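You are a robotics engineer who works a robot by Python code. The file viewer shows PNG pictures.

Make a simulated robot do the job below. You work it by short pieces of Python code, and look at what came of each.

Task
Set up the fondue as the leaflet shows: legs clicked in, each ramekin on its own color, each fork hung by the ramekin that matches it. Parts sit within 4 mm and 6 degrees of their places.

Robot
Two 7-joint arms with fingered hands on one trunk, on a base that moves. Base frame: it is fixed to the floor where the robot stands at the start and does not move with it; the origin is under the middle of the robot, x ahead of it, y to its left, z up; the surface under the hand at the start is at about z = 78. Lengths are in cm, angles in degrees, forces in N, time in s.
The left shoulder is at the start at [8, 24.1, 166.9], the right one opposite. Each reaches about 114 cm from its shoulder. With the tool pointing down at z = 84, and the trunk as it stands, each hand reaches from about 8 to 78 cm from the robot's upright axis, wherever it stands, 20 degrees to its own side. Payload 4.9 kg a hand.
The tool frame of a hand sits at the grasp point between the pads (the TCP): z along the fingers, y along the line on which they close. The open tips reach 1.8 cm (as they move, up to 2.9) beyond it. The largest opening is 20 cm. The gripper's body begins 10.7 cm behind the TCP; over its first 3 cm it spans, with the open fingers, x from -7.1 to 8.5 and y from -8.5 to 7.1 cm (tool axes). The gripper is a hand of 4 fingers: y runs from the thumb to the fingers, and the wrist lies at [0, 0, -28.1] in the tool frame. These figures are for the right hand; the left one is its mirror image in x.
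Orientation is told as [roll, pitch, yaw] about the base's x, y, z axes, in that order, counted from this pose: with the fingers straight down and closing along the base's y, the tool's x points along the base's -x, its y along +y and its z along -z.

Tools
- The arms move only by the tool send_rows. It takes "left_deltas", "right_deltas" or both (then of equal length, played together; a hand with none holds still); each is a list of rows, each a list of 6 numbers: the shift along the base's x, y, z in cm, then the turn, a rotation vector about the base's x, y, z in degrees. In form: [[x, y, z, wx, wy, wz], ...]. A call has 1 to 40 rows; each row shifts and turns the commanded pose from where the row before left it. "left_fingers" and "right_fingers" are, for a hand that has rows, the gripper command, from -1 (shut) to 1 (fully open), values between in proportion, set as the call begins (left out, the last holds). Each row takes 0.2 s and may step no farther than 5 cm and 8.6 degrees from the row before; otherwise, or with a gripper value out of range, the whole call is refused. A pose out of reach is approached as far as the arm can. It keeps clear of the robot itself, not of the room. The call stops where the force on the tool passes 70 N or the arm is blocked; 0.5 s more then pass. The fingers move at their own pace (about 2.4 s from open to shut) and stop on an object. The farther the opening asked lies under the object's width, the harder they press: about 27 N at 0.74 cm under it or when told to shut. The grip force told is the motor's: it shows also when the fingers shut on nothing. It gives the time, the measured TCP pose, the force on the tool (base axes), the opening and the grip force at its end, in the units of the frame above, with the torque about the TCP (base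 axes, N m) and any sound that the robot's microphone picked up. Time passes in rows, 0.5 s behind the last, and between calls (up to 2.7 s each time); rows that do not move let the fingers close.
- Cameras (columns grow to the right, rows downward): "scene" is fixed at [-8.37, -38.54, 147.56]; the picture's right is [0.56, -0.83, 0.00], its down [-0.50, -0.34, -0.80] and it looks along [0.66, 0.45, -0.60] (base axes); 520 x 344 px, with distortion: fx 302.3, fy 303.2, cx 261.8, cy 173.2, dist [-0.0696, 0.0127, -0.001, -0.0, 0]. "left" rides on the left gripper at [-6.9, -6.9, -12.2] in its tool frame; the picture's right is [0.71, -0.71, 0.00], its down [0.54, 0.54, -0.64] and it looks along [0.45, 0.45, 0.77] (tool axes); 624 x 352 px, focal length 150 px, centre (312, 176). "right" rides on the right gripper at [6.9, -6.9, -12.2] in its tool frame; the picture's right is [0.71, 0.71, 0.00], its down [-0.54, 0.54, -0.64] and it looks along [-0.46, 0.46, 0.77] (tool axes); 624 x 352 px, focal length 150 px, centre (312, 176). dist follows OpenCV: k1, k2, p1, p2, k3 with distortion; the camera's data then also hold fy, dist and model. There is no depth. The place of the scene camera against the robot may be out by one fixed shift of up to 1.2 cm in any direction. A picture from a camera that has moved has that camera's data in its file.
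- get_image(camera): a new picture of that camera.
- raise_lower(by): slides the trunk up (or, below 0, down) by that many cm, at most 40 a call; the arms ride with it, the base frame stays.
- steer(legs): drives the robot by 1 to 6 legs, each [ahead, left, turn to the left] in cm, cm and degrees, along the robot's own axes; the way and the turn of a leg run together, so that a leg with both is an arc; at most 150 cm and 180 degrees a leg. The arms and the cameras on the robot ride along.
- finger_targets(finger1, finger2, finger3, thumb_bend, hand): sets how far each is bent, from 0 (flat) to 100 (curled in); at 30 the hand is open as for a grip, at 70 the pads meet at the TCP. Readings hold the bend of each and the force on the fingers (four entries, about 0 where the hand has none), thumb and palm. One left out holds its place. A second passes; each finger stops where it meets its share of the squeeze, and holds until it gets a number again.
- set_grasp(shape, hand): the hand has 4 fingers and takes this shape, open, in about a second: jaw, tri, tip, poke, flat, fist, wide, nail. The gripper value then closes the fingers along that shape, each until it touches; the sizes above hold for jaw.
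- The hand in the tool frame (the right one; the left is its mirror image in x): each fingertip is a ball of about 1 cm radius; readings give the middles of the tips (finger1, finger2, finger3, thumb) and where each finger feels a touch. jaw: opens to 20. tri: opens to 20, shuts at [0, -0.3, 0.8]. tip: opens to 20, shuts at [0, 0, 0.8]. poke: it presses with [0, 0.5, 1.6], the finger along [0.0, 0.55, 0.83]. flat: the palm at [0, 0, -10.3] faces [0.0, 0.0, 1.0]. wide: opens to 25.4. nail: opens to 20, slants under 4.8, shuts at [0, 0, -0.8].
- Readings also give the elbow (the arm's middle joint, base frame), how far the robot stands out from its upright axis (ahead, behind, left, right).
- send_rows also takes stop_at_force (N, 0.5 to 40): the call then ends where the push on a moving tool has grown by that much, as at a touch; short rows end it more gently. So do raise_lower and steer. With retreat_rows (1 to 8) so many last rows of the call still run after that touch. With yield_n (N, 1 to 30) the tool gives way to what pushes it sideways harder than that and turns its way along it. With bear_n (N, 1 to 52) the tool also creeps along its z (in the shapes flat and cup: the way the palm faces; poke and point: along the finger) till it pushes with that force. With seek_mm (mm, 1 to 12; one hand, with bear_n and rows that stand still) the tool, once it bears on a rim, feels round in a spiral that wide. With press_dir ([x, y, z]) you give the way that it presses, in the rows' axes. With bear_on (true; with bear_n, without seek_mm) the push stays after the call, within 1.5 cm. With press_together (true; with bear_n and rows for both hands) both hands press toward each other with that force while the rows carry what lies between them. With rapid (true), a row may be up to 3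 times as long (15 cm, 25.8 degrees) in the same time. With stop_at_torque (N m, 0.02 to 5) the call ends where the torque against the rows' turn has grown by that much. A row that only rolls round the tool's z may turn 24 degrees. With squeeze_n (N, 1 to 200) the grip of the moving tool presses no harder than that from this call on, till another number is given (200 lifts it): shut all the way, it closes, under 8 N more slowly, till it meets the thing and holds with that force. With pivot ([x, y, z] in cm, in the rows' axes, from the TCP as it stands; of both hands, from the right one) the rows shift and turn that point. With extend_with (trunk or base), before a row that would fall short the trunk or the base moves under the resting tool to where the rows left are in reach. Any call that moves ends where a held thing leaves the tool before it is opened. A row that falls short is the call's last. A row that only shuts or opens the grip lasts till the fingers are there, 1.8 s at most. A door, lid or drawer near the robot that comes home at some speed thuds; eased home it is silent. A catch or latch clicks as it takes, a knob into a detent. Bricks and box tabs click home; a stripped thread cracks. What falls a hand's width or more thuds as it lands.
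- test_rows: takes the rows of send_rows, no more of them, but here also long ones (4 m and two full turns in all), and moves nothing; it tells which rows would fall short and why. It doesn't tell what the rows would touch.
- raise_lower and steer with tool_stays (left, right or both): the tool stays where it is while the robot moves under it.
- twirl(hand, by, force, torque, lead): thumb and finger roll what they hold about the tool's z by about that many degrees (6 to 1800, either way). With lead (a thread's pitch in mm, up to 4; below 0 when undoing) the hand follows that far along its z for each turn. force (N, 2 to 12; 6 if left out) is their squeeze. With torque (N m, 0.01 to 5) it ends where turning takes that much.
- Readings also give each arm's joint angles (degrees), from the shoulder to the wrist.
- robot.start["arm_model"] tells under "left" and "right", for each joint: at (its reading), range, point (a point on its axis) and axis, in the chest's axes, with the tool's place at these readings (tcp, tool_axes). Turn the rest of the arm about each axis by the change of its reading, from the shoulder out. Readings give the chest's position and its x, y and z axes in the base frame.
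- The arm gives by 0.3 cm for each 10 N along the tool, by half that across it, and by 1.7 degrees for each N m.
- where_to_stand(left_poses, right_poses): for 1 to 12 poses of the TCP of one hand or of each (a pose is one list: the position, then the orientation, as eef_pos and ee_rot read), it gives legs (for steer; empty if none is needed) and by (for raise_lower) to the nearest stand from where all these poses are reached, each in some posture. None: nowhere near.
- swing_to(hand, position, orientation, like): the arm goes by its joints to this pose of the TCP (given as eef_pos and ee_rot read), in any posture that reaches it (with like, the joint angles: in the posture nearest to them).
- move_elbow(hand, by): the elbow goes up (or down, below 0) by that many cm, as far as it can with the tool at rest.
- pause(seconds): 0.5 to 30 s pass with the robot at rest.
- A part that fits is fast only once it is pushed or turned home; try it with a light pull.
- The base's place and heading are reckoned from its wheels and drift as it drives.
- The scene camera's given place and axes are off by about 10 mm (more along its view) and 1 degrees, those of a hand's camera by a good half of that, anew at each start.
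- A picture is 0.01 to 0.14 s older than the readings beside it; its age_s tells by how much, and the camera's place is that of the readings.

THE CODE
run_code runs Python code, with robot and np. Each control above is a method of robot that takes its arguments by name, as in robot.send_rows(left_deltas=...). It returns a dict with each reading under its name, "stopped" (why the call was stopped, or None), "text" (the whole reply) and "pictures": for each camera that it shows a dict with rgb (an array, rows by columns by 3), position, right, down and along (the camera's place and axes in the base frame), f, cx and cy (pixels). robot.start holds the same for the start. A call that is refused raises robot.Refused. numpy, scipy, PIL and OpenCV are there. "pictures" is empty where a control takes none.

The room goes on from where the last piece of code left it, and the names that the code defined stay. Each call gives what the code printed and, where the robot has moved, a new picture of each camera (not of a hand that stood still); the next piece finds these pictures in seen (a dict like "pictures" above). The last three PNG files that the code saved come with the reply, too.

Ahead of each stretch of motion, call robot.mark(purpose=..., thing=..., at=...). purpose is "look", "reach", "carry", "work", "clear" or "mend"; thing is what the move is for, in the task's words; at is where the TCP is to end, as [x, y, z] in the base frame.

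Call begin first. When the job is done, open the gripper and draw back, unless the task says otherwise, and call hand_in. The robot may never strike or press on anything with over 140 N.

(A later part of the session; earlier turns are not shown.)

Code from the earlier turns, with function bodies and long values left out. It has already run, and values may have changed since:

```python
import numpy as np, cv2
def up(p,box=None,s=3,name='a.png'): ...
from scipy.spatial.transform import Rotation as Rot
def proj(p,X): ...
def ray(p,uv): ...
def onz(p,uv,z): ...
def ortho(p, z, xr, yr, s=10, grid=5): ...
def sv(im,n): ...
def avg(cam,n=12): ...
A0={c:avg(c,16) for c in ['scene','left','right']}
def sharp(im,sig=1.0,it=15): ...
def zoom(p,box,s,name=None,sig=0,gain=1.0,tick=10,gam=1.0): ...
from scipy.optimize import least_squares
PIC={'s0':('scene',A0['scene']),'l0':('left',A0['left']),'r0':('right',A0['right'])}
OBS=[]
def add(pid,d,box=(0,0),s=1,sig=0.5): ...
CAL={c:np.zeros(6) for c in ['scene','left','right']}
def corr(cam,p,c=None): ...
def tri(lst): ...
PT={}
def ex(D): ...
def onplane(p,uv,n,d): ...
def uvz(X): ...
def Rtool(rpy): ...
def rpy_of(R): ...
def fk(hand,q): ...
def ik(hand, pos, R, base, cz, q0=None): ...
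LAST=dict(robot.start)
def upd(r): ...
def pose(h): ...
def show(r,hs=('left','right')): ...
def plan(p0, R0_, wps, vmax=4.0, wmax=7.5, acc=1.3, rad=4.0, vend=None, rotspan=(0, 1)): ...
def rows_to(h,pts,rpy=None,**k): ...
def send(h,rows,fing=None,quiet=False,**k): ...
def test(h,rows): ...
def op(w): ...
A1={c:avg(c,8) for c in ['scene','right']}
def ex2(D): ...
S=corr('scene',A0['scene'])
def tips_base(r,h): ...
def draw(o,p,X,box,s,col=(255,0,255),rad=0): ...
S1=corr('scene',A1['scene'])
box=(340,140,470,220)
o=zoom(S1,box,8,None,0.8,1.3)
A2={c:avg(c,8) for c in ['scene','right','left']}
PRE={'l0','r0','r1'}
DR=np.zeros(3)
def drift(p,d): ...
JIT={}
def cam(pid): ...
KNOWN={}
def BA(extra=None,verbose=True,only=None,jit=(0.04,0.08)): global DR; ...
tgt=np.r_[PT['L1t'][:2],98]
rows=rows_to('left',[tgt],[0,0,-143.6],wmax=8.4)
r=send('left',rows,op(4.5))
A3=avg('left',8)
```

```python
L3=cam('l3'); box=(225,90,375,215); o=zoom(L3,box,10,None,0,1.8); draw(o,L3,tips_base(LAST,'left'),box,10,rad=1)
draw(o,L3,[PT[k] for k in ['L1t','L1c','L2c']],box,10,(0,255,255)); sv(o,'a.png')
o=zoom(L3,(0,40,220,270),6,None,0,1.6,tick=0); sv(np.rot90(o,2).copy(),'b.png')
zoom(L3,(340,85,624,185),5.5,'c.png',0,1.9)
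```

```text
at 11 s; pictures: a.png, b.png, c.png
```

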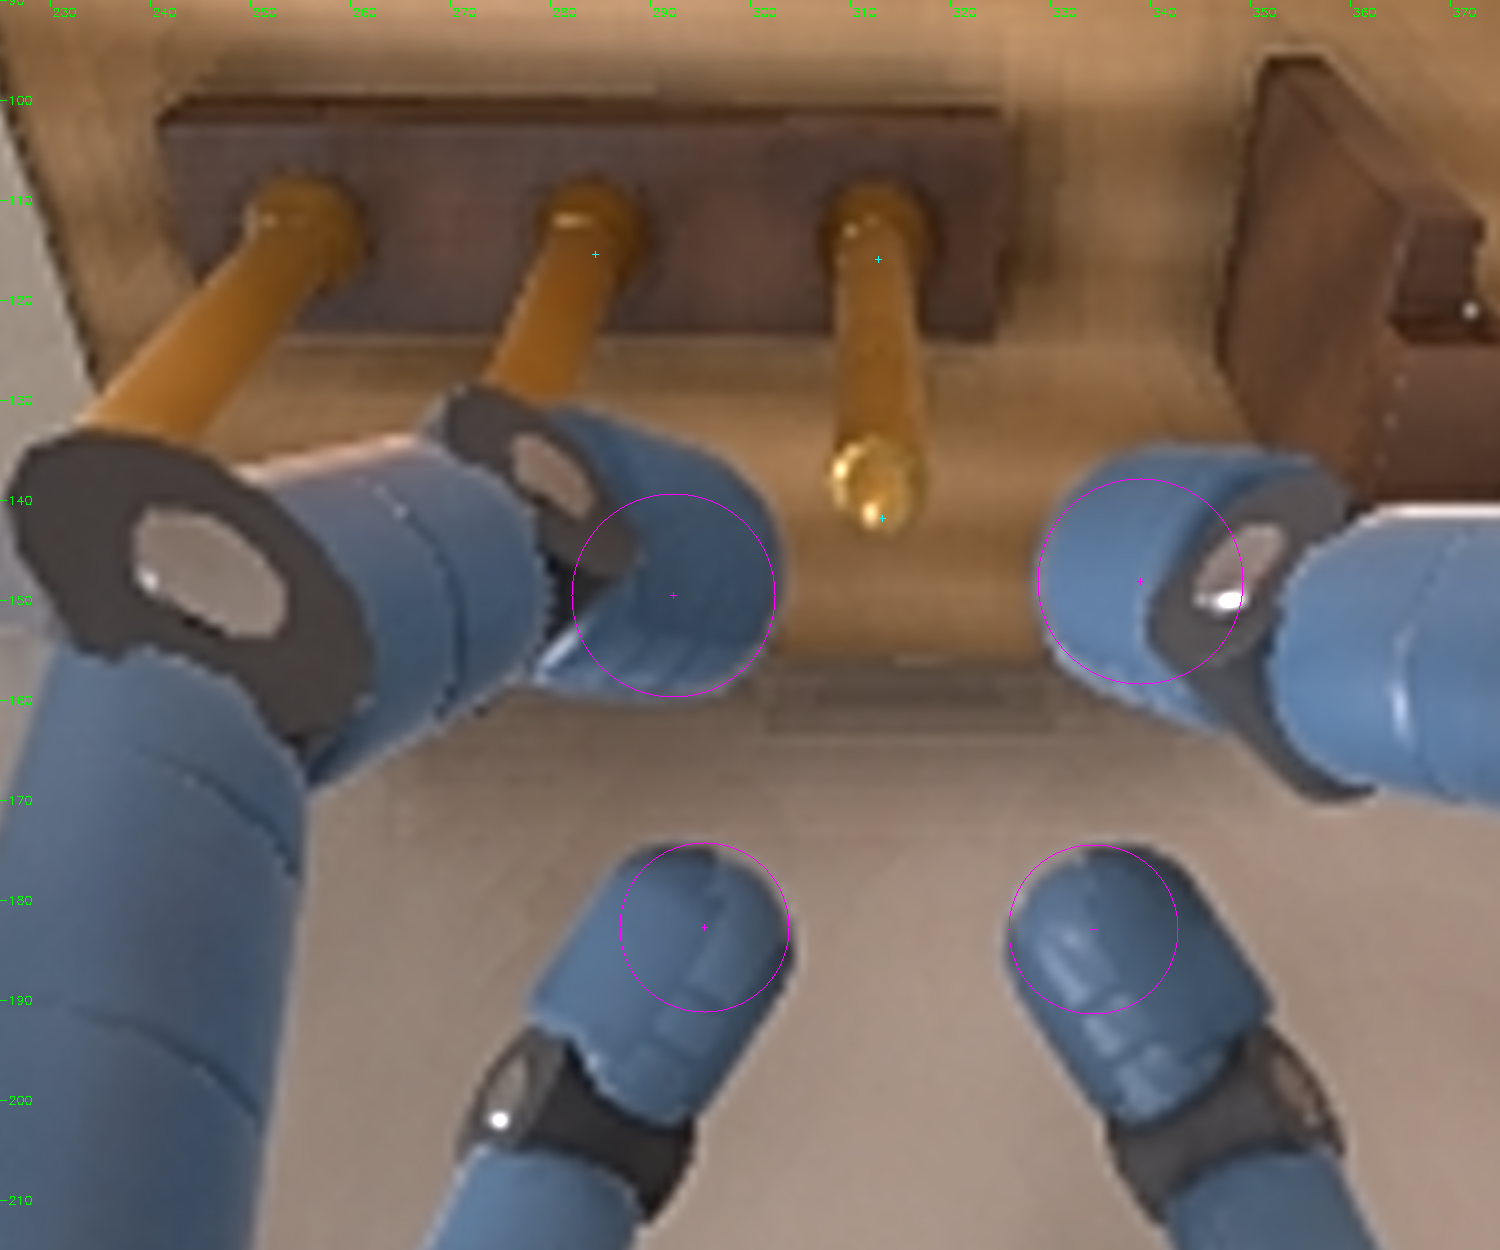

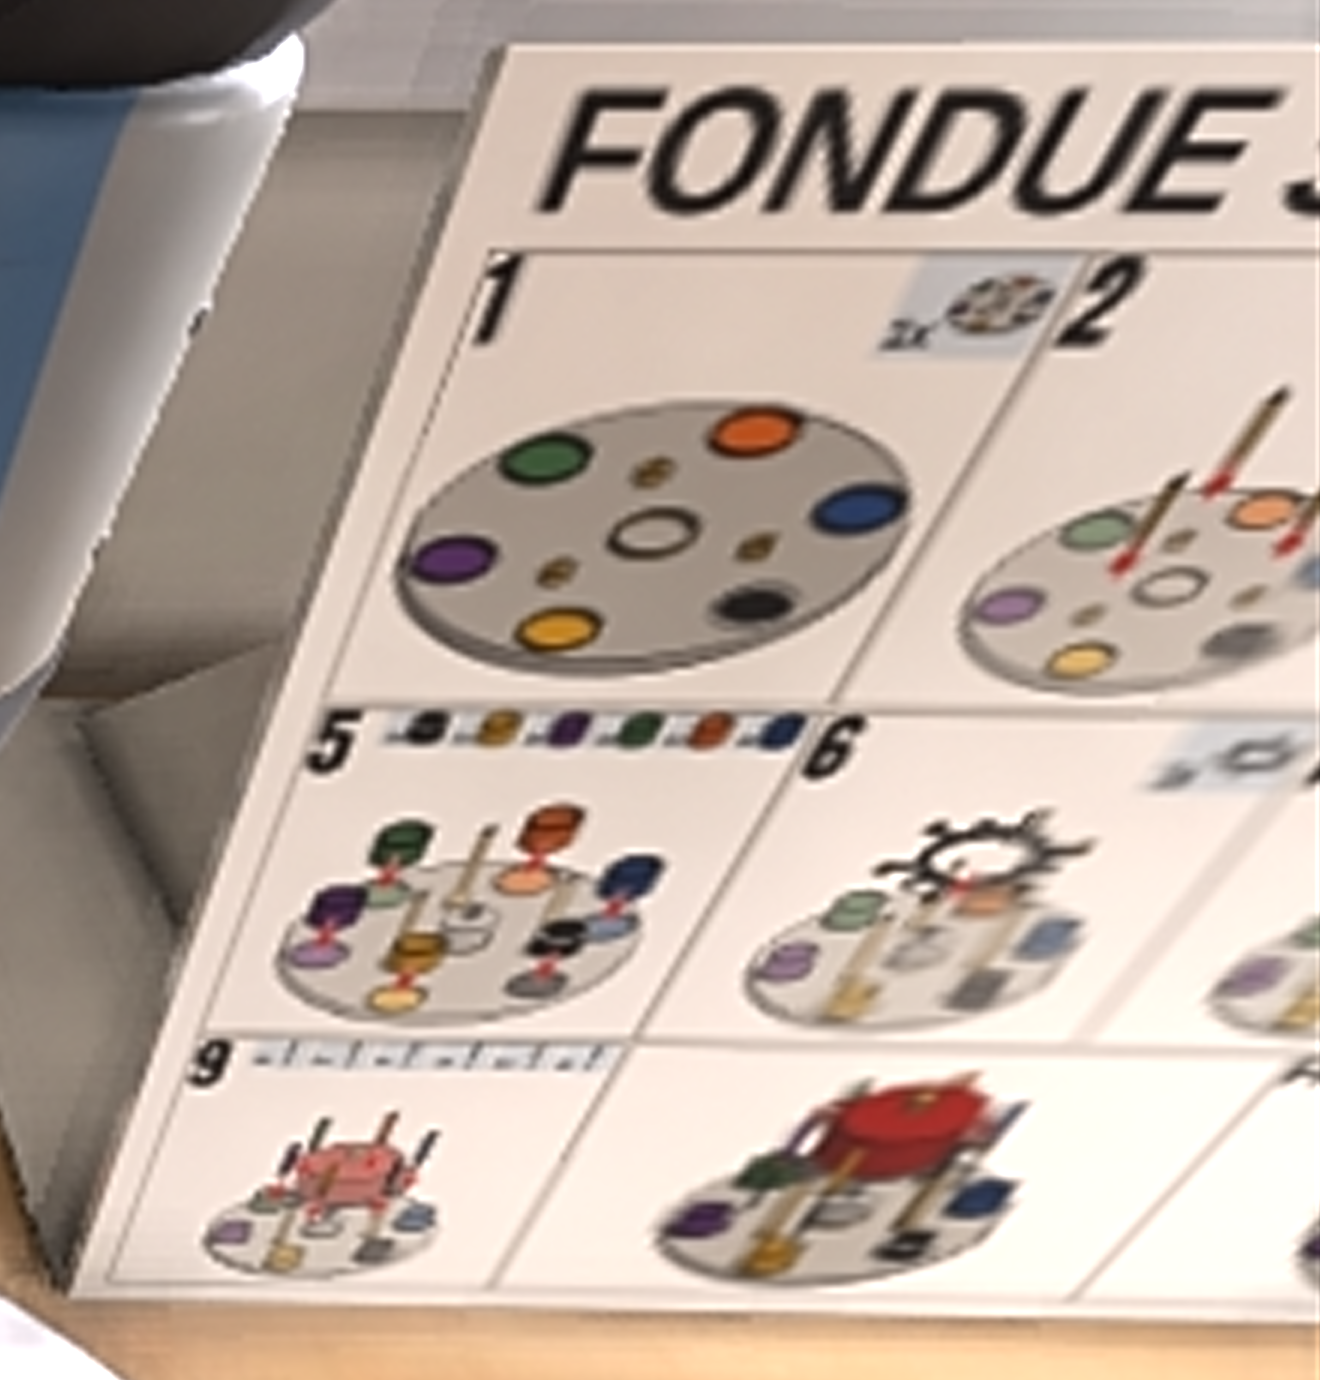

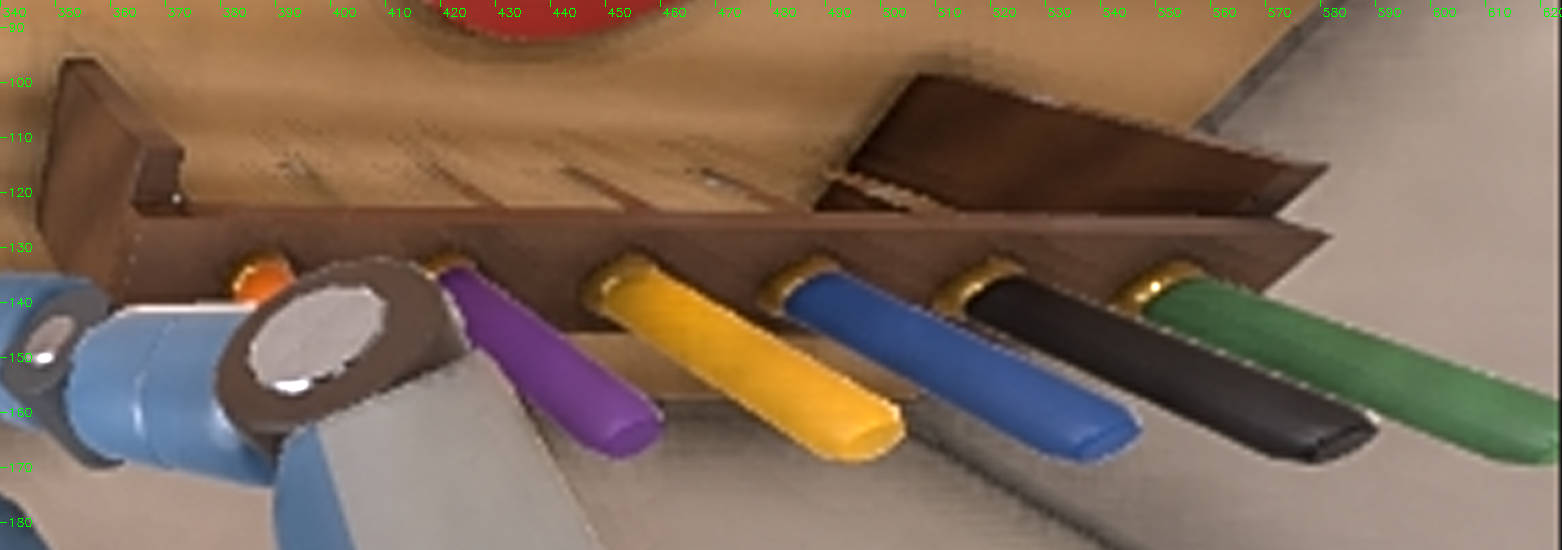

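```python
add('l3',dict(L1t=(878,505),L1c=(876,228),L2c=(592,228),L3c=(308,228)),(225,90),10,0.4)
add('l3',dict(Fpt=(632,438),Fyt=(874,440),Fbt=(1110,442),Fkt=(1346,444),Fpc=(448,283),Fyc=(624,285),Fbc=(798,285),Fkc=(975,287),Fgc=(1152,289),Foc=(263,283)),(340,85),5.5,0.7)
add('l3',dict(Do=(611,151),lidk=(1375,118),leafL=(357,200),leafT=(90,970)),(112,0),3.7,0.7)
add('l2',dict(Fbt=(556,102)),(60,0),3,0.8)
add('s0',dict(Fgt=(612,68),Fkt=(675,95),Fbt=(741,118),Fgc=(621,203),Fkc=(683,228),Fbc=(749,258),Fyc=(817,290),L3c=(1317,686)),(150,75),9,0.7)
T=tips_base(LAST,'left')
for i in range(4): print(i,(proj(cam('l3'),T[i])-[225,90])*10)
for i,uv in {0:(673,590),1:(1098,936),2:(702,937),3:(1145,578)}.items():
    uvp=(proj(cam('l3'),T[i])-[225,90])*10
    j=min([(673,590),(1098,936),(702,937),(1145,578)],key=lambda a:np.linalg.norm(uvp-a))
    add('l3',{'tl3_%d'%i:j},(225,90),10,0.7); KNOWN['tl3_%d'%i]=(T[i],0.05); PT['tl3_%d'%i]=T[i]
def row_eq(P,s):
    k=np.arange(len(P))[:,None]-(len(P)-1)/2; c=P.mean(0); d=(k*(P-c)).sum(0)/(k*k).sum(); d[2]=0
    return list(((P-c-k*d)/s).ravel())
def ex3(D):
    r=ex2(D)
    r+=row_eq(np.array([D['F%sc'%c] for c in 'opybkg']),0.05)+row_eq(np.array([D['F%st'%c] for c in 'opybkg']),0.1)
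    r+=row_eq(np.array([D['L%dc'%c] for c in (1,2,3)]),0.03)+row_eq(np.array([D['L%dt'%c] for c in (1,2,3)]),0.06)
    for c in 'ybkg': r+=list((D['F%st'%c]-D['F%sc'%c])[:2]/0.15)
    r+=list((D['L1t']-D['L1c'])[:2]/0.07)
    return r
BA(ex3,only=['C','SA','SB','SC','L1t','L2t','L3t','L1c','L2c','L3c','corner','Fot','Foc','Fgt','Fgc','leafT','leafL'])
for k in ['leafT','leafL','sillT','L1t','L2t','L3t','Fot']: print(k,uvz(PT[k]))
L3=cam('l3')
def width(p,uv1,uv2,z): return np.linalg.norm(onz(p,uv1,z)-onz(p,uv2,z))
print('leg dia',width(L3,(225+83.2,138.7),(225+92.6,138.7),90),'collar',width(L3,(225+82,112.8),(225+93.2,112.8),80))
```

```text
0 [672.61337851 594.71486119]
1 [704.00111642 926.64976198]
2 [1092.88181466  928.88160859]
3 [1139.7309243   581.33144116]
cost 40.1 147 drift [0.27 0.14 0.02]
scene [ 0.56  0.68  1.3  -0.27 -0.67 -0.13] [0.39 0.34 0.35 0.15 0.18 0.14]
left [-0.41 -0.21  0.23 -0.35  0.25 -0.2 ] [0.08 0.08 0.12 0.18 0.18 0.14]
right [ 0.27  0.   -1.14 -0.23  0.06 -0.39] [0.22 0.21 0.21 0.19 0.19 0.18]
C [59.48 17.45 79.66] [0.1  0.1  0.26]
Fgc [91.28 53.96 89.06] [0.15 0.21 0.2 ]
Fgt [91.25 53.98 96.29] [0.18 0.22 0.19]
Foc [87.51 29.77 89.06] [0.13 0.11 0.2 ]
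Fot [87.52 29.7  96.27] [0.16 0.15 0.17]
L1c [85.41 18.75 80.  ] [0.11 0.07 0.24]
L1t [85.46 18.72 91.14] [0.11 0.06 0.21]
L2c [84.58 13.35 80.  ] [0.1  0.08 0.24]
L2t [84.57 13.26 91.13] [0.16 0.13 0.21]
L3c [83.75  7.95 80.  ] [0.12 0.12 0.24]
L3t [83.68  7.79 91.14] [0.26 0.22 0.21]
SA [52.64 23.11 80.55] [0.11 0.11 0.19]
SB [58.02  8.7  80.55] [0.1  0.12 0.2 ]
SC [67.79 20.55 80.55] [0.1  0.08 0.2 ]
corner [46.72 76.34 77.36] [0.25 0.36 0.36]
leafL [74.15  3.2  78.17] [0.12 0.14 0.22]
leafT [ 88.98   1.04 104.27] [0.16 0.17 0.14]
leafT [ 87.8  14.3 104.3]
leafL [72.8 14.3 78.2]
sillT [ 93.6  23.3 103.3]
L1t [81.7 31.3 91.1]
L2t [81.6 25.8 91.1]
L3t [81.6 20.2 91.1]
Fot [82.1 42.5 96.3]
leg dia 1.353837847623659 collar 2.160352910912137
at 11 s; pictures: none, as the robot has not moved
```

```python
def go(h,pts,rpy=None,fing=None,kw={},quiet=False,**k):
    rows=rows_to(h,pts,rpy,**k); assert len(rows)<=40
    return send(h,rows,fing,quiet=quiet,**kw)
tgt=[85.43,18.74,87.3]
robot.mark(purpose='reach',thing='leg',at=tgt)
r=go('left',[tgt],[0,0,-143.6],vmax=3,acc=1.0)
A4=avg('left',6); PIC['l4']=('left',A4)
L4=cam('l4'); box=(200,60,420,220); o=zoom(L4,box,7,None,0,1.9); draw(o,L4,tips_base(LAST,'left'),box,7,rad=1)
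draw(o,L4,[PT[k] for k in ['L1t','L1c','L2c','L3c','L2t','L3t']],box,7,(0,255,255)); sv(o,'a.png')
```

```text
t 12.7 stopped: None
left [85.47, 18.66, 87.38] [0.1, -0.2, -143.2] F [0.2, 0.3, -0.5] T [-0.03, 0.0, -0.01] w 4.47 g 0.1
   bend [61.0, 61.0, 61.0, 61.0] ff [0.0, 0.0, 0.1, 0.0, 0.0, 0.0] tips [[-3.15, 0.04, 0.76], [-0.02, 3.17, 0.82], [3.21, -0.01, 0.83], [-0.05, -3.26, 0.79]] q [2.3, 24.6, -20.1, 55.3, 8.6, -78.5, -30.2] el [48.55, 33.81, 127.6]
  > left joints allow a turn about the tool's z of: [150.0, -210.0]
at 13 s; pictures: scene, left, a.png
```

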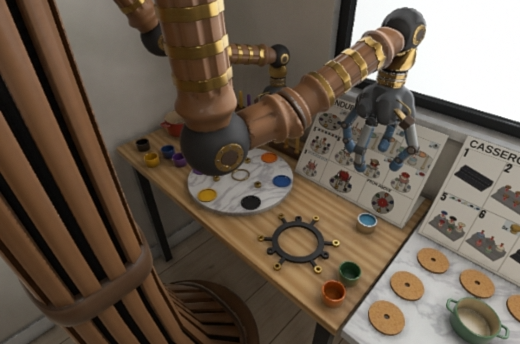

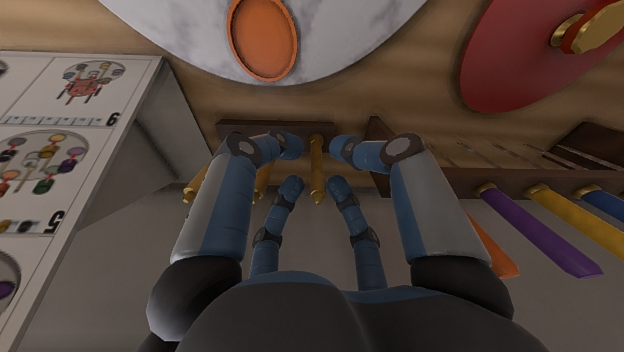

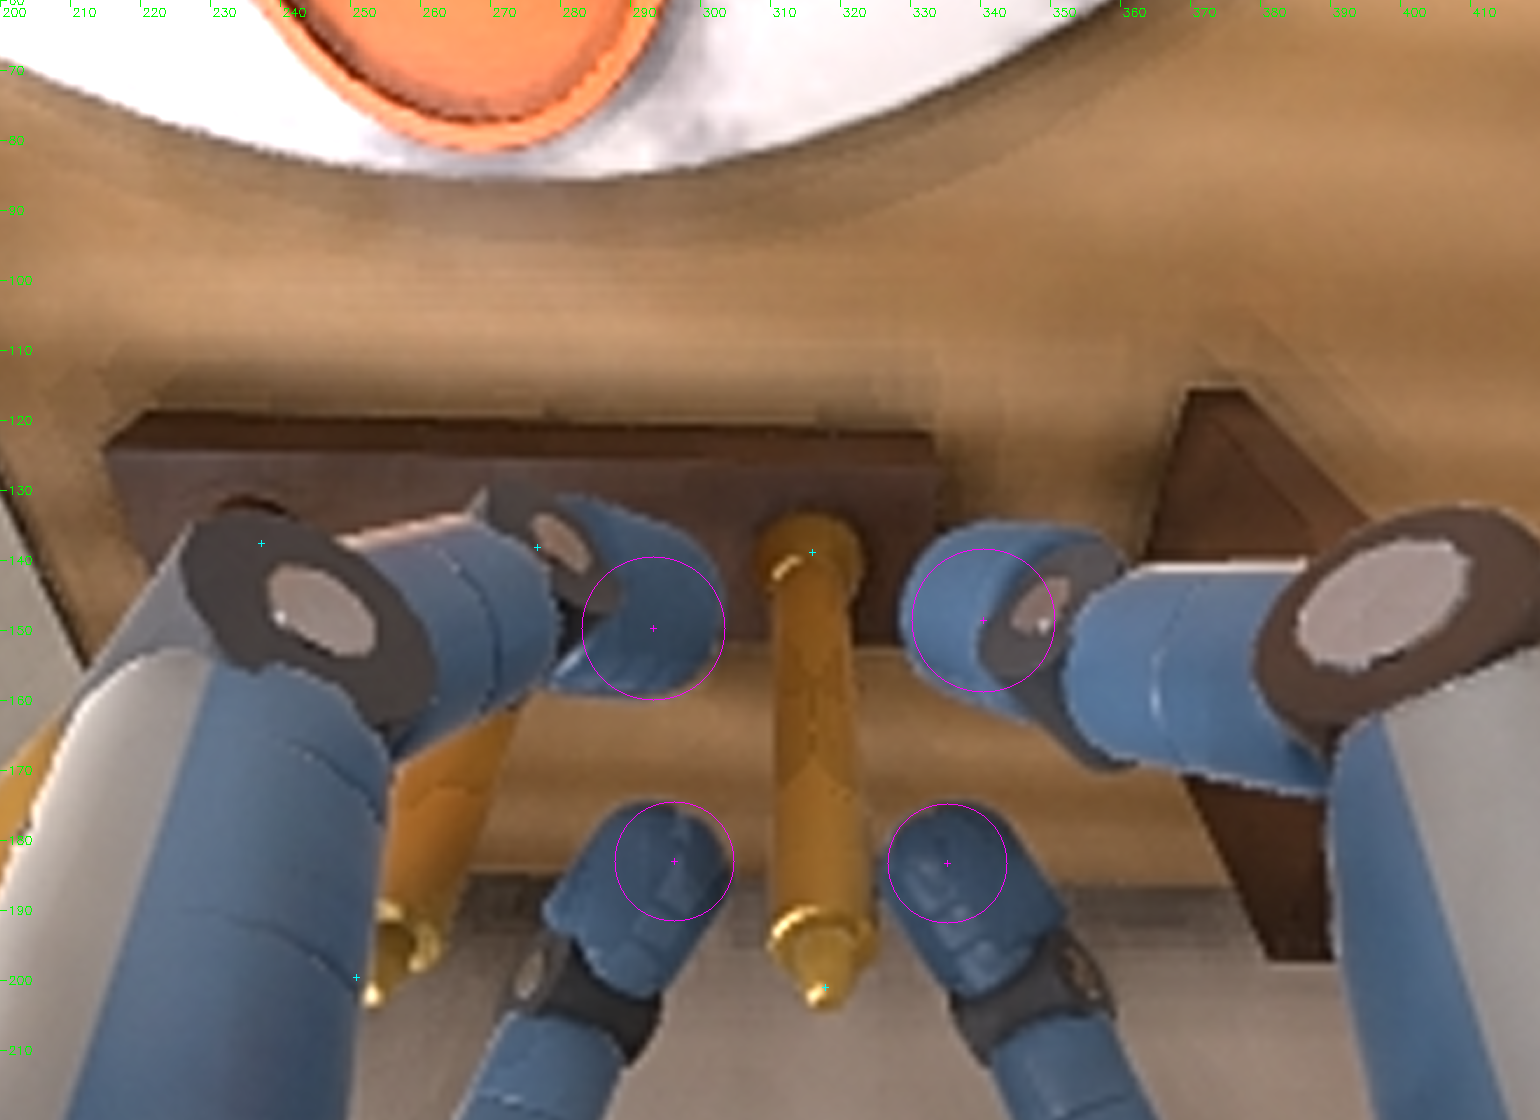

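```python
Z=[0]*6
r=send('left',[Z],-1)
A5=avg('left',4); zoom(A5,box,7,'a.png',0,1.9)
```

```text
t 14.8 stopped: None
left [85.43, 18.78, 87.26] [0.1, -0.2, -143.2] F [-0.1, -0.2, 0.1] T [0.01, -0.01, -0.01] w 0.48 g 27.1
   bend [69.0, 67.0, 69.0, 70.0] ff [24.4, 26.8, 24.7, 0.0, 27.8, 0.0] tips [[-1.31, 0.1, 0.77], [0.01, 1.63, 0.93], [1.39, -0.02, 0.73], [0.03, -1.01, 0.8]] q [2.3, 24.6, -20.1, 55.2, 8.6, -78.4, -30.3] el [48.55, 33.81, 127.6]
  > left_mean force: [-0.08, 0.04, 0.26]
  > left_touch: [[-0.61, 0.06, 0.74], [0.0, 1.04, 0.85], [0.71, 0.1, 0.77], [0.02, -0.37, 0.83]]
  > right_mean force: [-0.02, 0.1, -0.02]
  > left joints allow a turn about the tool's z of: [150.0, -210.0]
at 15 s; pictures: scene, left, a.png
```

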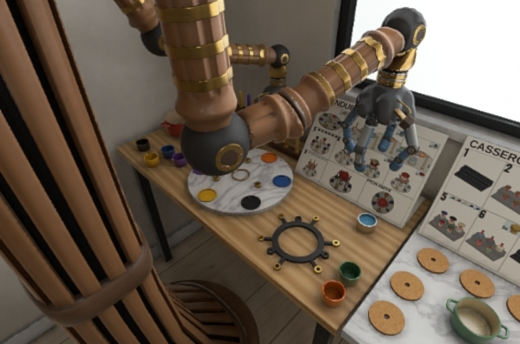

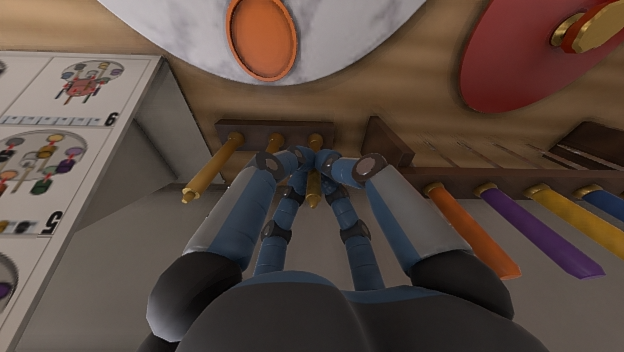

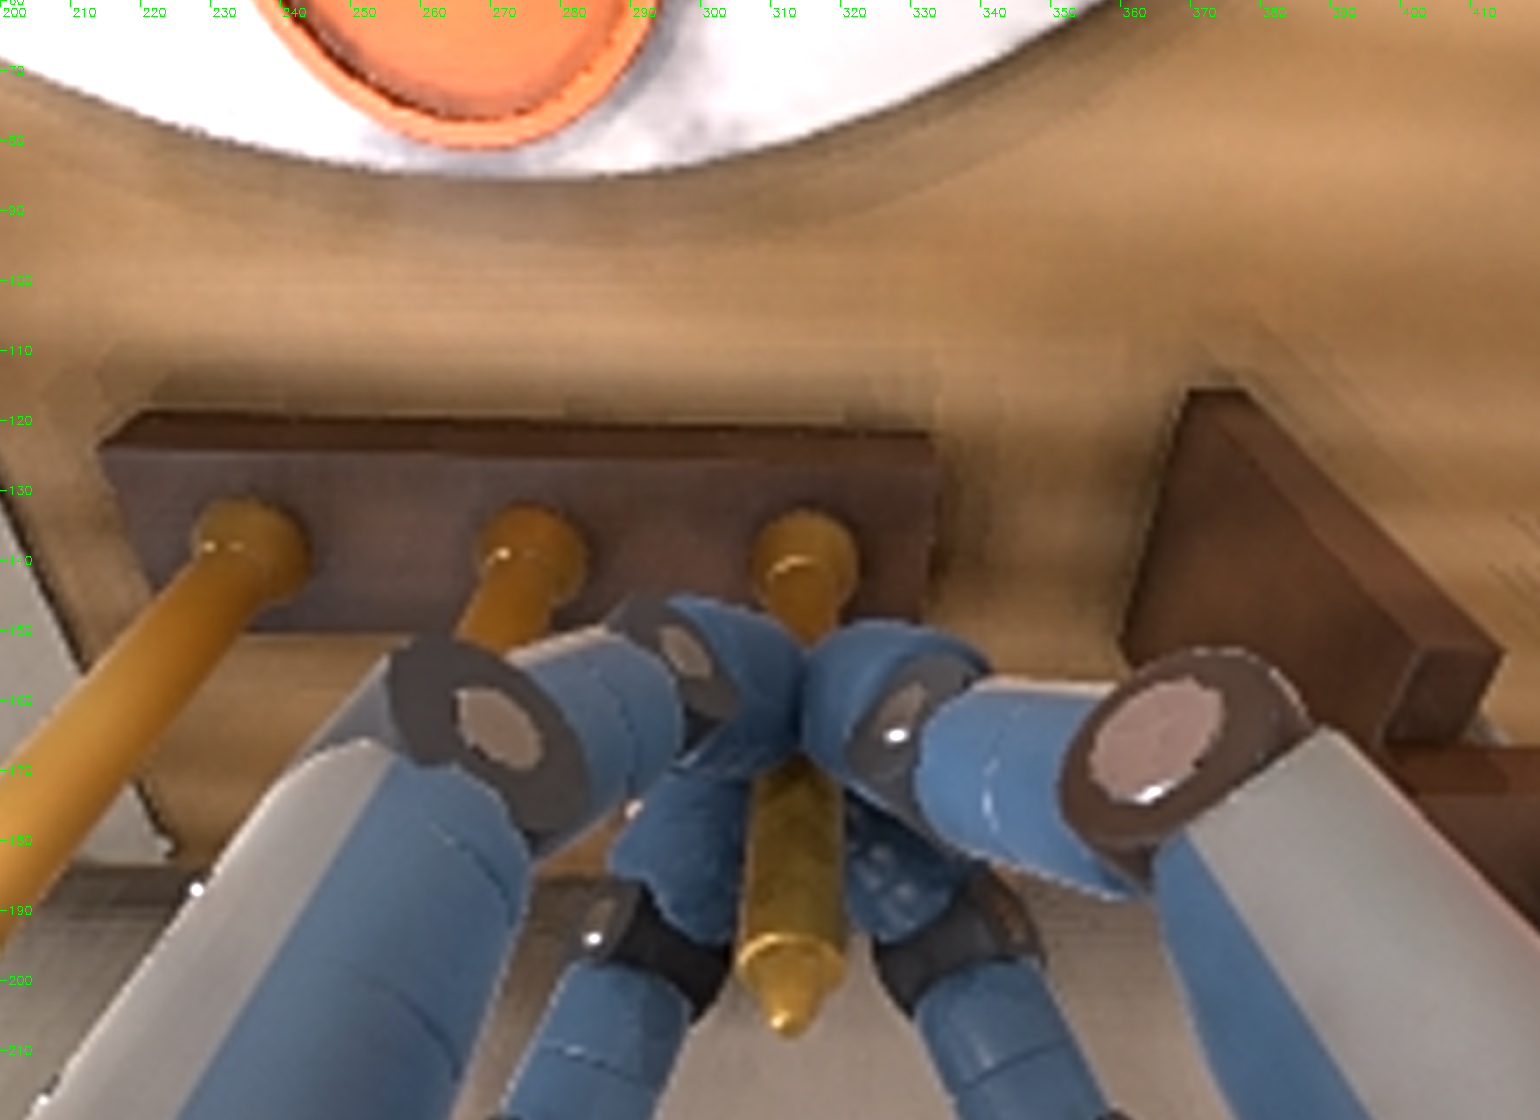

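```python
PIC['l5']=('left',A5)
add('l4',dict(L1t=(820,992),L1c=(809,556),L2t=(374,992),L1s=(823,938)),(200,60),7,0.4)
add('l3',dict(L1s=(879,487)),(225,90),10,0.4)
add('l5',dict(L2c=(530,552),L3c=(251,548),blkL=(100,443),blkR=(940,462)),(200,60),7,0.4)
add('l4',dict(blkL=(104,447),blkR=(943,465)),(200,60),7,0.4)
add('l3',dict(blkL=(157,124),blkR=(1005,127)),(225,90),10,0.4)
BA(ex3,only=['SA','SB','SC','L1t','L1s','L2t','L3t','L1c','L2c','L3c','blkL','blkR'])
L5=cam('l5'); p,R=pose('left')
col=onz(L5,(200+805/7,60+555/7),PT['L1c'][2]); top=onz(L5,(200+787/7,60+1017/7),PT['L1t'][2]); sh=onz(L5,(200+789/7,60+963/7),PT['L1s'][2])
print('tool frame: collar',((col-p)@R).round(2),'shoulder',((sh-p)@R).round(2),'top',((top-p)@R).round(2))
ax=(top-col)/np.linalg.norm(top-col); print('tilt',np.degrees(ax[:2]))
```

```text
cost 46.7 160 drift [0.29 0.15 0.02]
scene [ 0.51  0.59  1.39 -0.29 -0.65 -0.15] [0.39 0.33 0.34 0.15 0.18 0.14]
left [-0.38 -0.22  0.22 -0.37  0.27 -0.2 ] [0.06 0.07 0.12 0.17 0.17 0.14]
right [ 0.31  0.09 -1.13 -0.21  0.06 -0.41] [0.21 0.2  0.21 0.19 0.19 0.18]
L1c [85.38 18.73 80.12] [0.1  0.06 0.21]
L1s [85.81 18.7  89.97] [0.15 0.06 0.21]
L1t [85.44 18.7  91.17] [0.1  0.05 0.14]
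L2c [84.54 13.34 80.12] [0.1  0.07 0.21]
L2t [84.74 13.43 91.15] [0.11 0.08 0.14]
L3c [83.71  7.94 80.12] [0.11 0.11 0.21]
L3t [83.99  8.08 91.15] [0.18 0.16 0.15]
SA [52.66 23.1  80.63] [0.1  0.1  0.19]
SB [58.04  8.72 80.63] [0.1  0.12 0.19]
SC [67.79 20.55 80.63] [0.1  0.08 0.19]
blkL [81.61  5.61 79.45] [0.15 0.29 0.46]
blkR [83.87 21.42 80.08] [0.22 0.07 0.58]
  big r1 leafL [-0.3  1. ]
tool frame: collar [-0.08  0.    7.14] shoulder [ 0.31  0.91 -2.71] top [ 0.02  0.66 -3.9 ]
tilt [ 2.57359959 -2.21294321]
at 15 s; pictures: none, as the robot has not moved
```

```python
def upright(Rh,a_tool):
    d=Rh@a_tool; d/=np.linalg.norm(d); v=np.cross(d,[0,0,-1.]); s=np.linalg.norm(v)
    return (Rot.from_rotvec(v/max(s,1e-9)*np.arcsin(s)).as_matrix())@Rh
colT=(col-p)@R; topT=(top-p)@R; aT=colT-topT
Rn=upright(Rtool([0,0,-143.6]),aT); print(rpy_of(Rn))
tgt=np.r_[PT['SA'][:2],84.2]-Rn@colT
robot.mark(purpose='carry',thing='leg',at=tgt.tolist())
rows=rows_to('left',[p+ax*7,tgt+[0,0,2.0],tgt],Rn,vmax=3.5,acc=0.9,rad=[4,3],rotspan=(0.15,0.85)); print(len(rows)); 
r=send('left',rows)
A6=avg('left',8); PIC['l6']=('left',A6); L6=cam('l6')
box=(250,90,380,220); o=zoom(L6,box,9,None,0,1.3); p,R=pose('left')
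draw(o,L6,[PT['SA'],p+R@colT,p+R@topT],box,9,(0,255,255)); sv(o,'a.png')
S6=avg('scene',8); zoom(S6,(185,130,260,205),12,'b.png',0.8,1.4)
```

```text
[   3.4156149     0.53551169 -143.58403323]
16
t 18.3 stopped: None
left [52.4, 23.41, 91.4] [3.3, 0.7, -143.9] F [1.1, 0.1, -1.6] T [0.0, -0.02, 0.01] w 0.46 g 26.5
   bend [69.0, 67.0, 69.0, 70.0] ff [24.1, 26.9, 24.7, 0.1, 27.0, 0.1] tips [[-1.32, -0.01, 0.79], [0.01, 1.63, 0.93], [1.39, -0.02, 0.73], [0.03, -1.01, 0.8]] q [8.4, -24.6, -17.0, 112.4, -5.5, -85.6, -38.0] el [11.58, 36.55, 124.49]
  > left_touch: [[-0.64, 0.05, 0.82], [0.01, 1.01, 0.85], [0.67, 0.11, 0.75], [0.01, -0.4, 0.85]]
  > left joints allow a turn about the tool's z of: [190.0, 0.0]
at 18 s; pictures: scene, left, a.png, b.png
```

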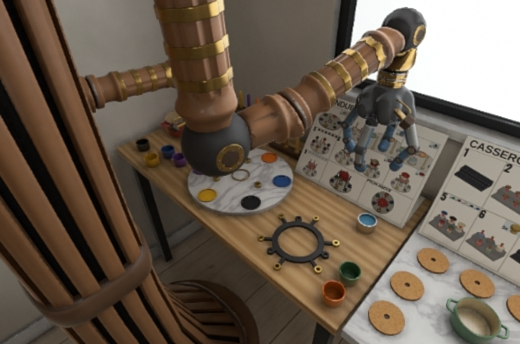

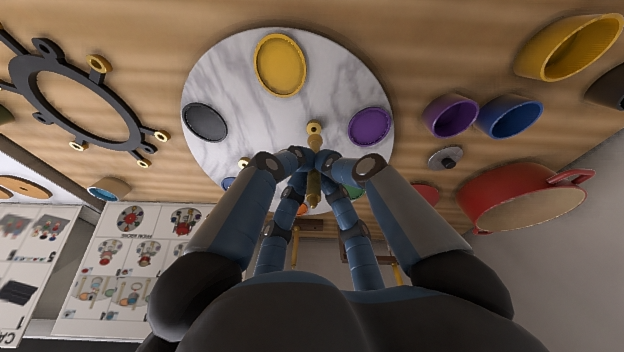

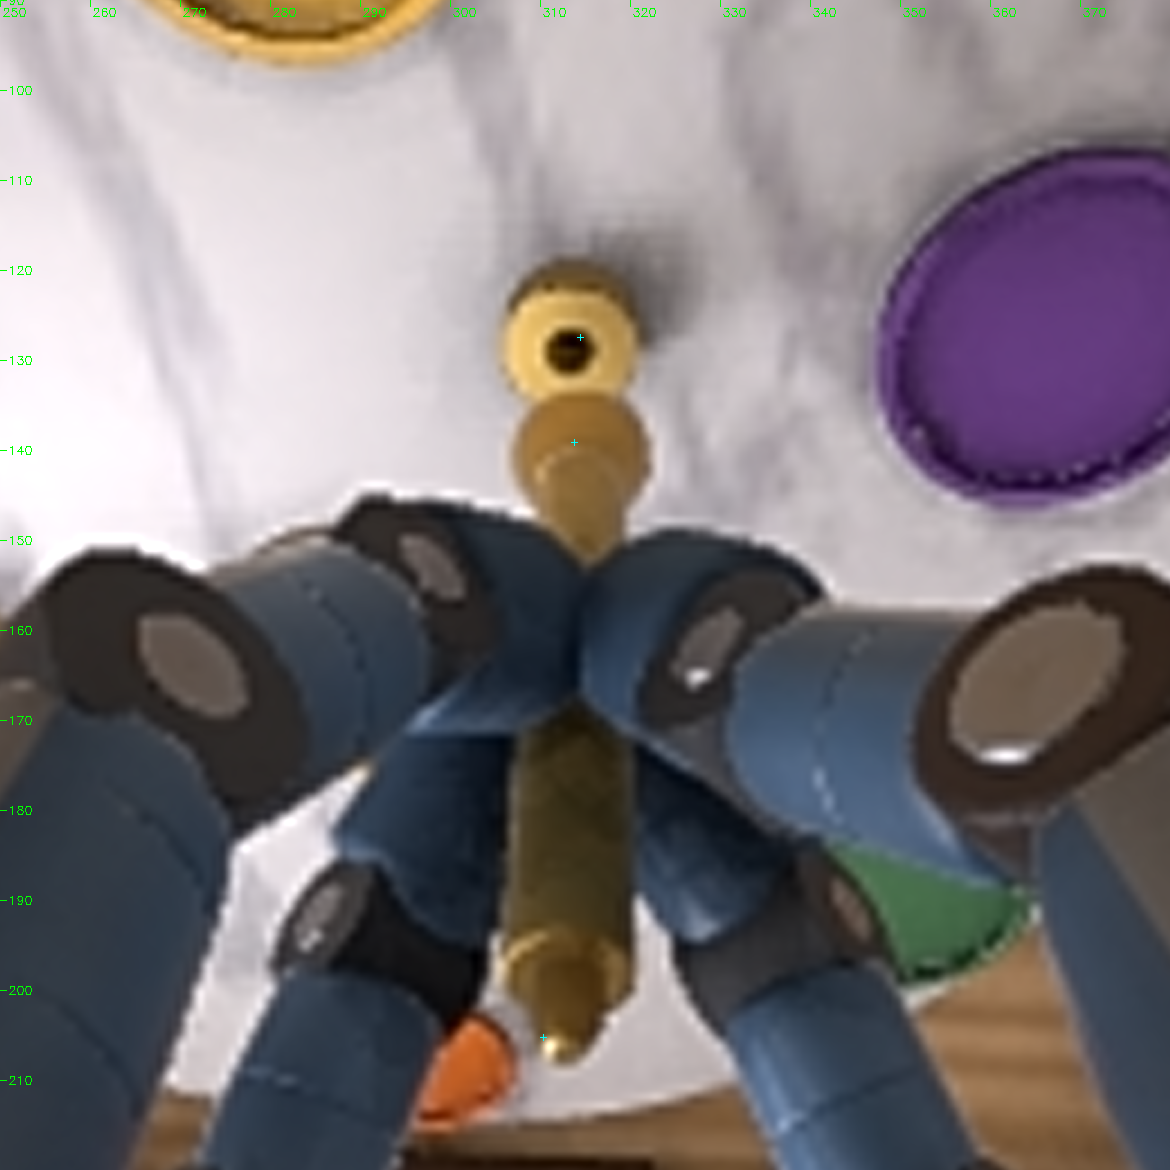

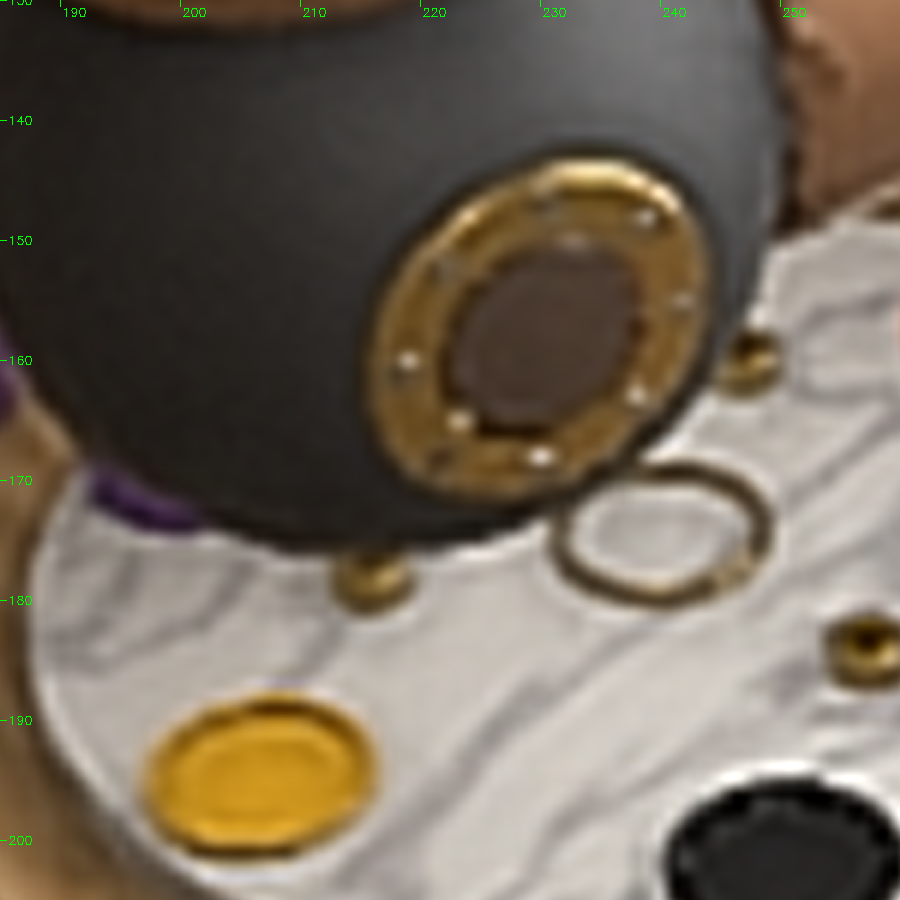

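```python
from scipy.ndimage import map_coordinates, gaussian_filter1d
def fitcirc(p,c,r,dr=0.4,angs=None,n=72,fixr=False,nrm=None,it=3,vis=None):
    # edge fit of a level circle; returns centre, radius, rms, edge pixels
    im=p.get('f32',p['rgb'].astype(np.float32)); c=np.array(c,float)
    A=np.radians(np.arange(n)*360/n if angs is None else np.array(angs,float))
    e1,e2=np.array([1.,0,0]),np.array([0,1.,0])
    if nrm is not None:
        nrm=nrm/np.linalg.norm(nrm); e1=e1-nrm*(e1@nrm); e1/=np.linalg.norm(e1); e2=np.cross(nrm,e1)
        if e2[1]<0: e2=-e2
    Dv=np.cos(A)[:,None]*e1+np.sin(A)[:,None]*e2
    for k in range(it):
        rs=r+np.linspace(-dr,dr,41); X=c+Dv[:,None,:]*rs[None,:,None]; uv=proj(p,X)
        ok=(uv[...,0].min(1)>1)&(uv[...,1].min(1)>1)&(uv[...,0].max(1)<im.shape[1]-2)&(uv[...,1].max(1)<im.shape[0]-2)
        pr=np.stack([map_coordinates(im[...,ch],[uv[...,1],uv[...,0]],order=3,mode='nearest') for ch in range(3)],-1)
        g=np.linalg.norm(gaussian_filter1d(pr,1.5,axis=1,order=1),axis=-1); j=g.argmax(1); ok&=(j>0)&(j<40)
        E=(Dv*rs[j][:,None])[ok]; E2=np.c_[E@e1,E@e2]
        s=least_squares(lambda x:np.linalg.norm(E2-x[:2],axis=1)-(r if fixr else x[2]),[0,0,r],loss='cauchy',f_scale=0.04)
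        Ew=c+E; c=c+s.x[0]*e1+s.x[1]*e2; r=r if fixr else s.x[2]; dr=max(dr*0.7,0.15)
    return c,r,np.median(np.abs(s.fun)),proj(p,Ew)
def drawpts(o,uv,box,s,col=(0,255,0)):
    for q in uv: cv2.circle(o,tuple(int(round(v)) for v in (q-box[:2])*s),1,col,-1)
def drawcirc(o,p,c,r,box,s,col=(0,255,255)):
    A=np.linspace(0,2*np.pi,60); uv=(proj(p,c+r*np.c_[np.cos(A),np.sin(A),0*A])-box[:2])*s
    cv2.polylines(o,[np.round(uv*8).astype(np.int32)],True,col,1,cv2.LINE_AA,3)
def toolof(h,p):
    # TCP pose that belongs to a raw picture
    m=MOUNT[h]; B=np.stack([p['right'],p['down'],p['along']],1); Uu,_,Vt=np.linalg.svd(B); R=Uu@Vt@m[1].T
    return p['position']-R@m[0],R
MOUNT={}
for h,sg in(('left',-1),('right',1)):
    c=np.array([sg*6.9,-6.9,-12.2]); ps=[(robot.start['pictures'][h],robot.start)]
    p_,r_=ps[0]; R=Rtool(r_[h+'_ee_rot']); B=np.stack([p_['right'],p_['down'],p_['along']],1)
    print(h,((p_['position']-r_[h+'_eef_pos'])@R).round(3),(R.T@B).round(4).T.tolist())
    a=np.array([-sg*np.sin(np.radians(40))/2**.5,np.sin(np.radians(40))/2**.5,np.cos(np.radians(40))]); rt=np.array([1,sg,0])/2**.5
    MOUNT[h]=(c,np.stack([rt,np.cross(a,rt),a],1))
for k in ['l3','l4','l5','l6']:
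    a,b=toolof('left',PIC[k][1]); print(k,a.round(2),rpy_of(b).round(2))
box=(170,20,410,160); o=zoom(L6,box,6,None,0,1.2)
ob={}
for k,r0,dr in [('Dy',3.3,.3),('Dk',3.3,.3),('Dp',3.3,.3)]:
    c,rr,e,uv=fitcirc(L6,PT[k],r0,dr); print(k,c.round(2),round(rr,2),round(e,3)); drawpts(o,uv,box,6); ob[k]=proj(L6,c)
c,rr,e,uv=fitcirc(L6,onz(L6,(250+569/9,90+351/9),PT['SA'][2]),0.42,0.2); print('SA',c.round(2),round(rr,2),round(e,3)); drawpts(o,uv,box,6); ob['SA']=proj(L6,c)
sv(o,'a.png')
```

```text
left [ -6.849  -6.941 -12.06 ] [[0.7069, -0.7073, 0.0019], [0.5425, 0.5405, -0.6431], [0.4538, 0.4556, 0.7658]]
right [  6.791  -6.86  -12.288] [[0.7082, 0.706, 0.0021], [-0.5396, 0.5431, -0.6433], [-0.4553, 0.4544, 0.7656]]
l3 [85.7  18.88 98.07] [-1.5000e-01  4.0000e-02 -1.4369e+02]
l4 [85.58 18.54 87.39] [   0.18   -0.27 -143.16]
l5 [85.49 18.57 87.33] [ 7.0000e-02 -2.6000e-01 -1.4325e+02]
l6 [52.55 23.39 91.49] [   3.38    0.74 -143.86]
Dy [44.58 19.88 79.76] 3.14 0.03
Dk [50.07  5.44 79.76] 3.41 0.029
Dp [54.34 31.58 79.76] 3.37 0.031
SA [52.91 22.87 80.63] 0.42 0.008
at 18 s; pictures: a.png
```

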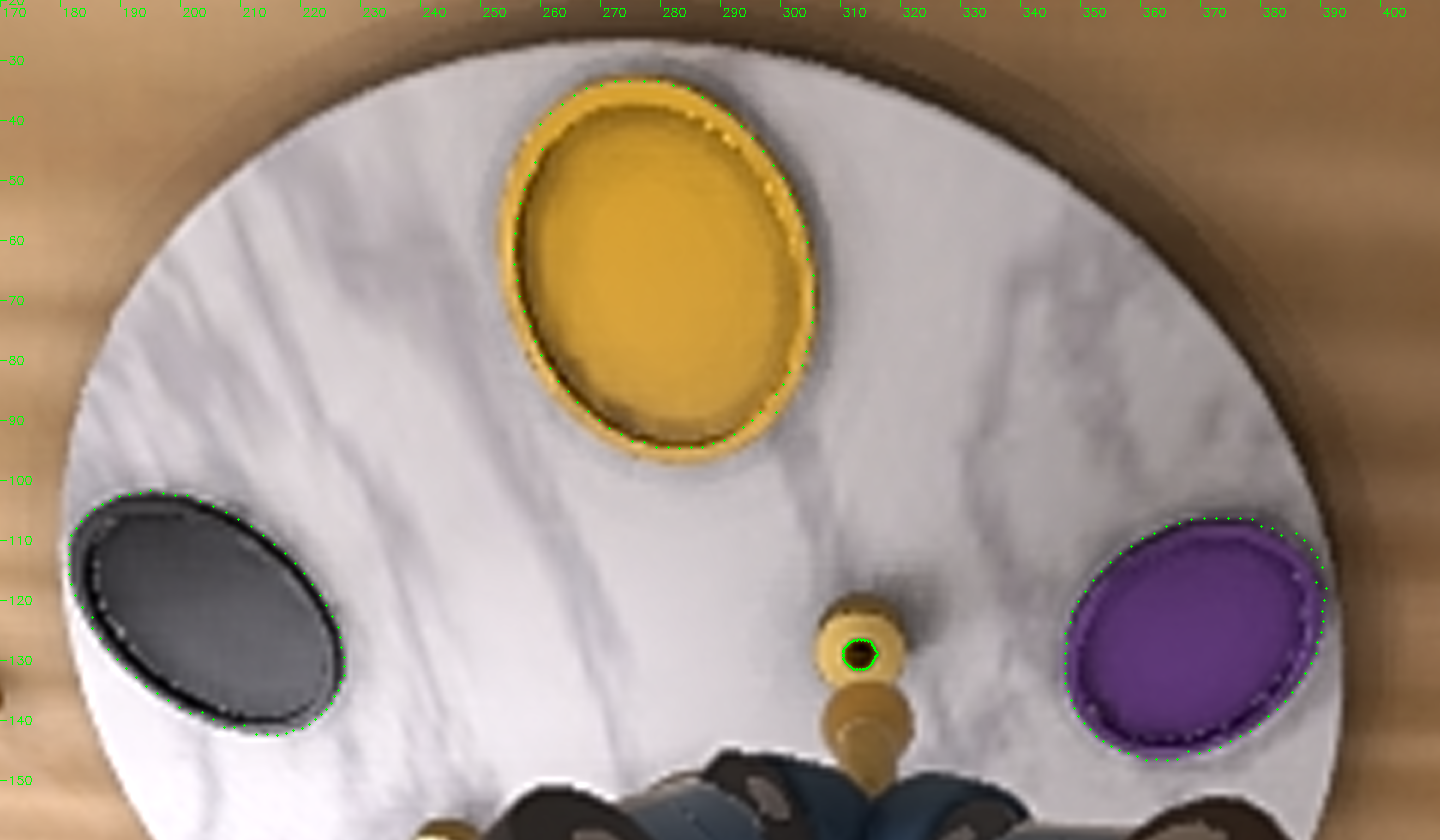

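```python
def camT(h):
    m=MOUNT[h]; return corr(h,dict(position=m[0],right=m[1][:,0],down=m[1][:,1],along=m[1][:,2],f=150.,cx=312.,cy=176.))
def tpose(pid):
    h=PIC[pid][0]; q=cam(pid); t=camT(h)
    R=np.stack([q[k] for k in('right','down','along')],1)@np.stack([t[k] for k in('right','down','along')],1).T
    return q['position']-R@t['position'],R
ob['Dy']=np.array([170+(498+818)/12,20+(78+465)/12]); 
c,rr,e,uv=fitcirc(L6,onz(L6,ob['Dy'],79.76),3.38,0.17); ob['Dy']=proj(L6,c); print(c,rr,e)
add('l6',{k:ob[k] for k in('Dy','Dk','Dp')},sig=0.6); add('l6',{'SA':ob['SA']},sig=0.25)
for pid in ['l0','l2']:
    q=cam(pid); c,rr,e,uv=fitcirc(q,onz(q,[o for o in OBS if o[0]==pid and o[1]=='SA'][0][2],PT['SA'][2]),1.15,0.25); print(pid,c.round(2),rr,e)
for pid,k in [('l0','Dp'),('l2','Dg'),('l2','Dy'),('l3','Do'),('r0','Db'),('r0','Do'),('r0','Dg'),('r2','Db'),('r2','Dy'),('r2','Do')]+[('s0','D'+c) for c in 'ogpykb']:
    q=cam(pid); c,rr,e,uv=fitcirc(q,PT[k],3.38,0.35); old=[o for o in OBS if o[0]==pid and o[1]==k][0][2]
    print(pid,k,round(rr,2),round(e,3),(proj(q,c)-old).round(1))
    if pid[0]!='s' or 1: add(pid,{k:proj(q,c)},sig=0.4)
BA(ex3,only=['SA','SB','SC','C','Dy','L1t','L1c','L2c','L3c'],jit=(0.07,0.1))
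```

```text
[44.44816893 19.88391665 79.76      ] 3.236537981763752 0.0391369861843367
l0 [52.69 23.15 80.63] 1.1667237801997836 0.01595691403403543
l2 [52.72 23.21 80.63] 1.1888940625470086 0.03753432224697317
l0 Dp 3.32 0.029 [-0.5  1.2]
l2 Dg 3.34 0.018 [-0.6  1.8]
l2 Dy 3.27 0.038 [-1.8  0.7]
l3 Do 3.18 0.047 [0.6 1.1]
r0 Db 3.23 0.018 [-0.   0.6]
r0 Do 3.17 0.063 [0.  0.2]
r0 Dg 3.26 0.034 [-0.1  0.3]
r2 Db 3.22 0.036 [-0.1  0.3]
r2 Dy 3.45 0.08 [0.2 0.2]
r2 Do 3.26 0.068 [0.2 0.1]
s0 Do 3.41 0.074 [ 0.2 -0. ]
s0 Dg 3.44 0.035 [0.1 0.2]
s0 Dp 3.38 0.085 [-0.   0.1]
s0 Dy 3.32 0.057 [-0.2  0.1]
s0 Dk 3.32 0.044 [-0.1 -0.1]
s0 Db 3.38 0.05 [-0. -0.]
cost 48.3 164 drift [0.31 0.08 0.05]
scene [ 0.66  0.52  1.71 -0.26 -0.73 -0.2 ] [0.37 0.32 0.3  0.15 0.18 0.13]
left [-0.42 -0.19  0.21 -0.28  0.5  -0.22] [0.07 0.08 0.13 0.17 0.15 0.13]
right [ 0.37  0.2  -1.01 -0.2   0.1  -0.43] [0.21 0.2  0.2  0.19 0.19 0.17]
C [59.52 17.48 79.85] [0.08 0.08 0.24]
Dy [44.52 19.93 79.85] [0.09 0.09 0.16]
L1c [85.33 18.78 80.19] [0.1  0.06 0.22]
L1t [85.4  18.72 91.2 ] [0.1  0.05 0.15]
L2c [84.52 13.41 80.2 ] [0.1  0.07 0.22]
L3c [83.7   8.03 80.2 ] [0.11 0.11 0.22]
SA [52.76 23.   80.82] [0.08 0.07 0.17]
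SB [58.12  8.86 80.81] [0.09 0.1  0.17]
SC [67.69 20.57 80.81] [0.09 0.07 0.17]
  big r0 leafL [-1.  -0.2]
at 18 s; pictures: none, as the robot has not moved
```

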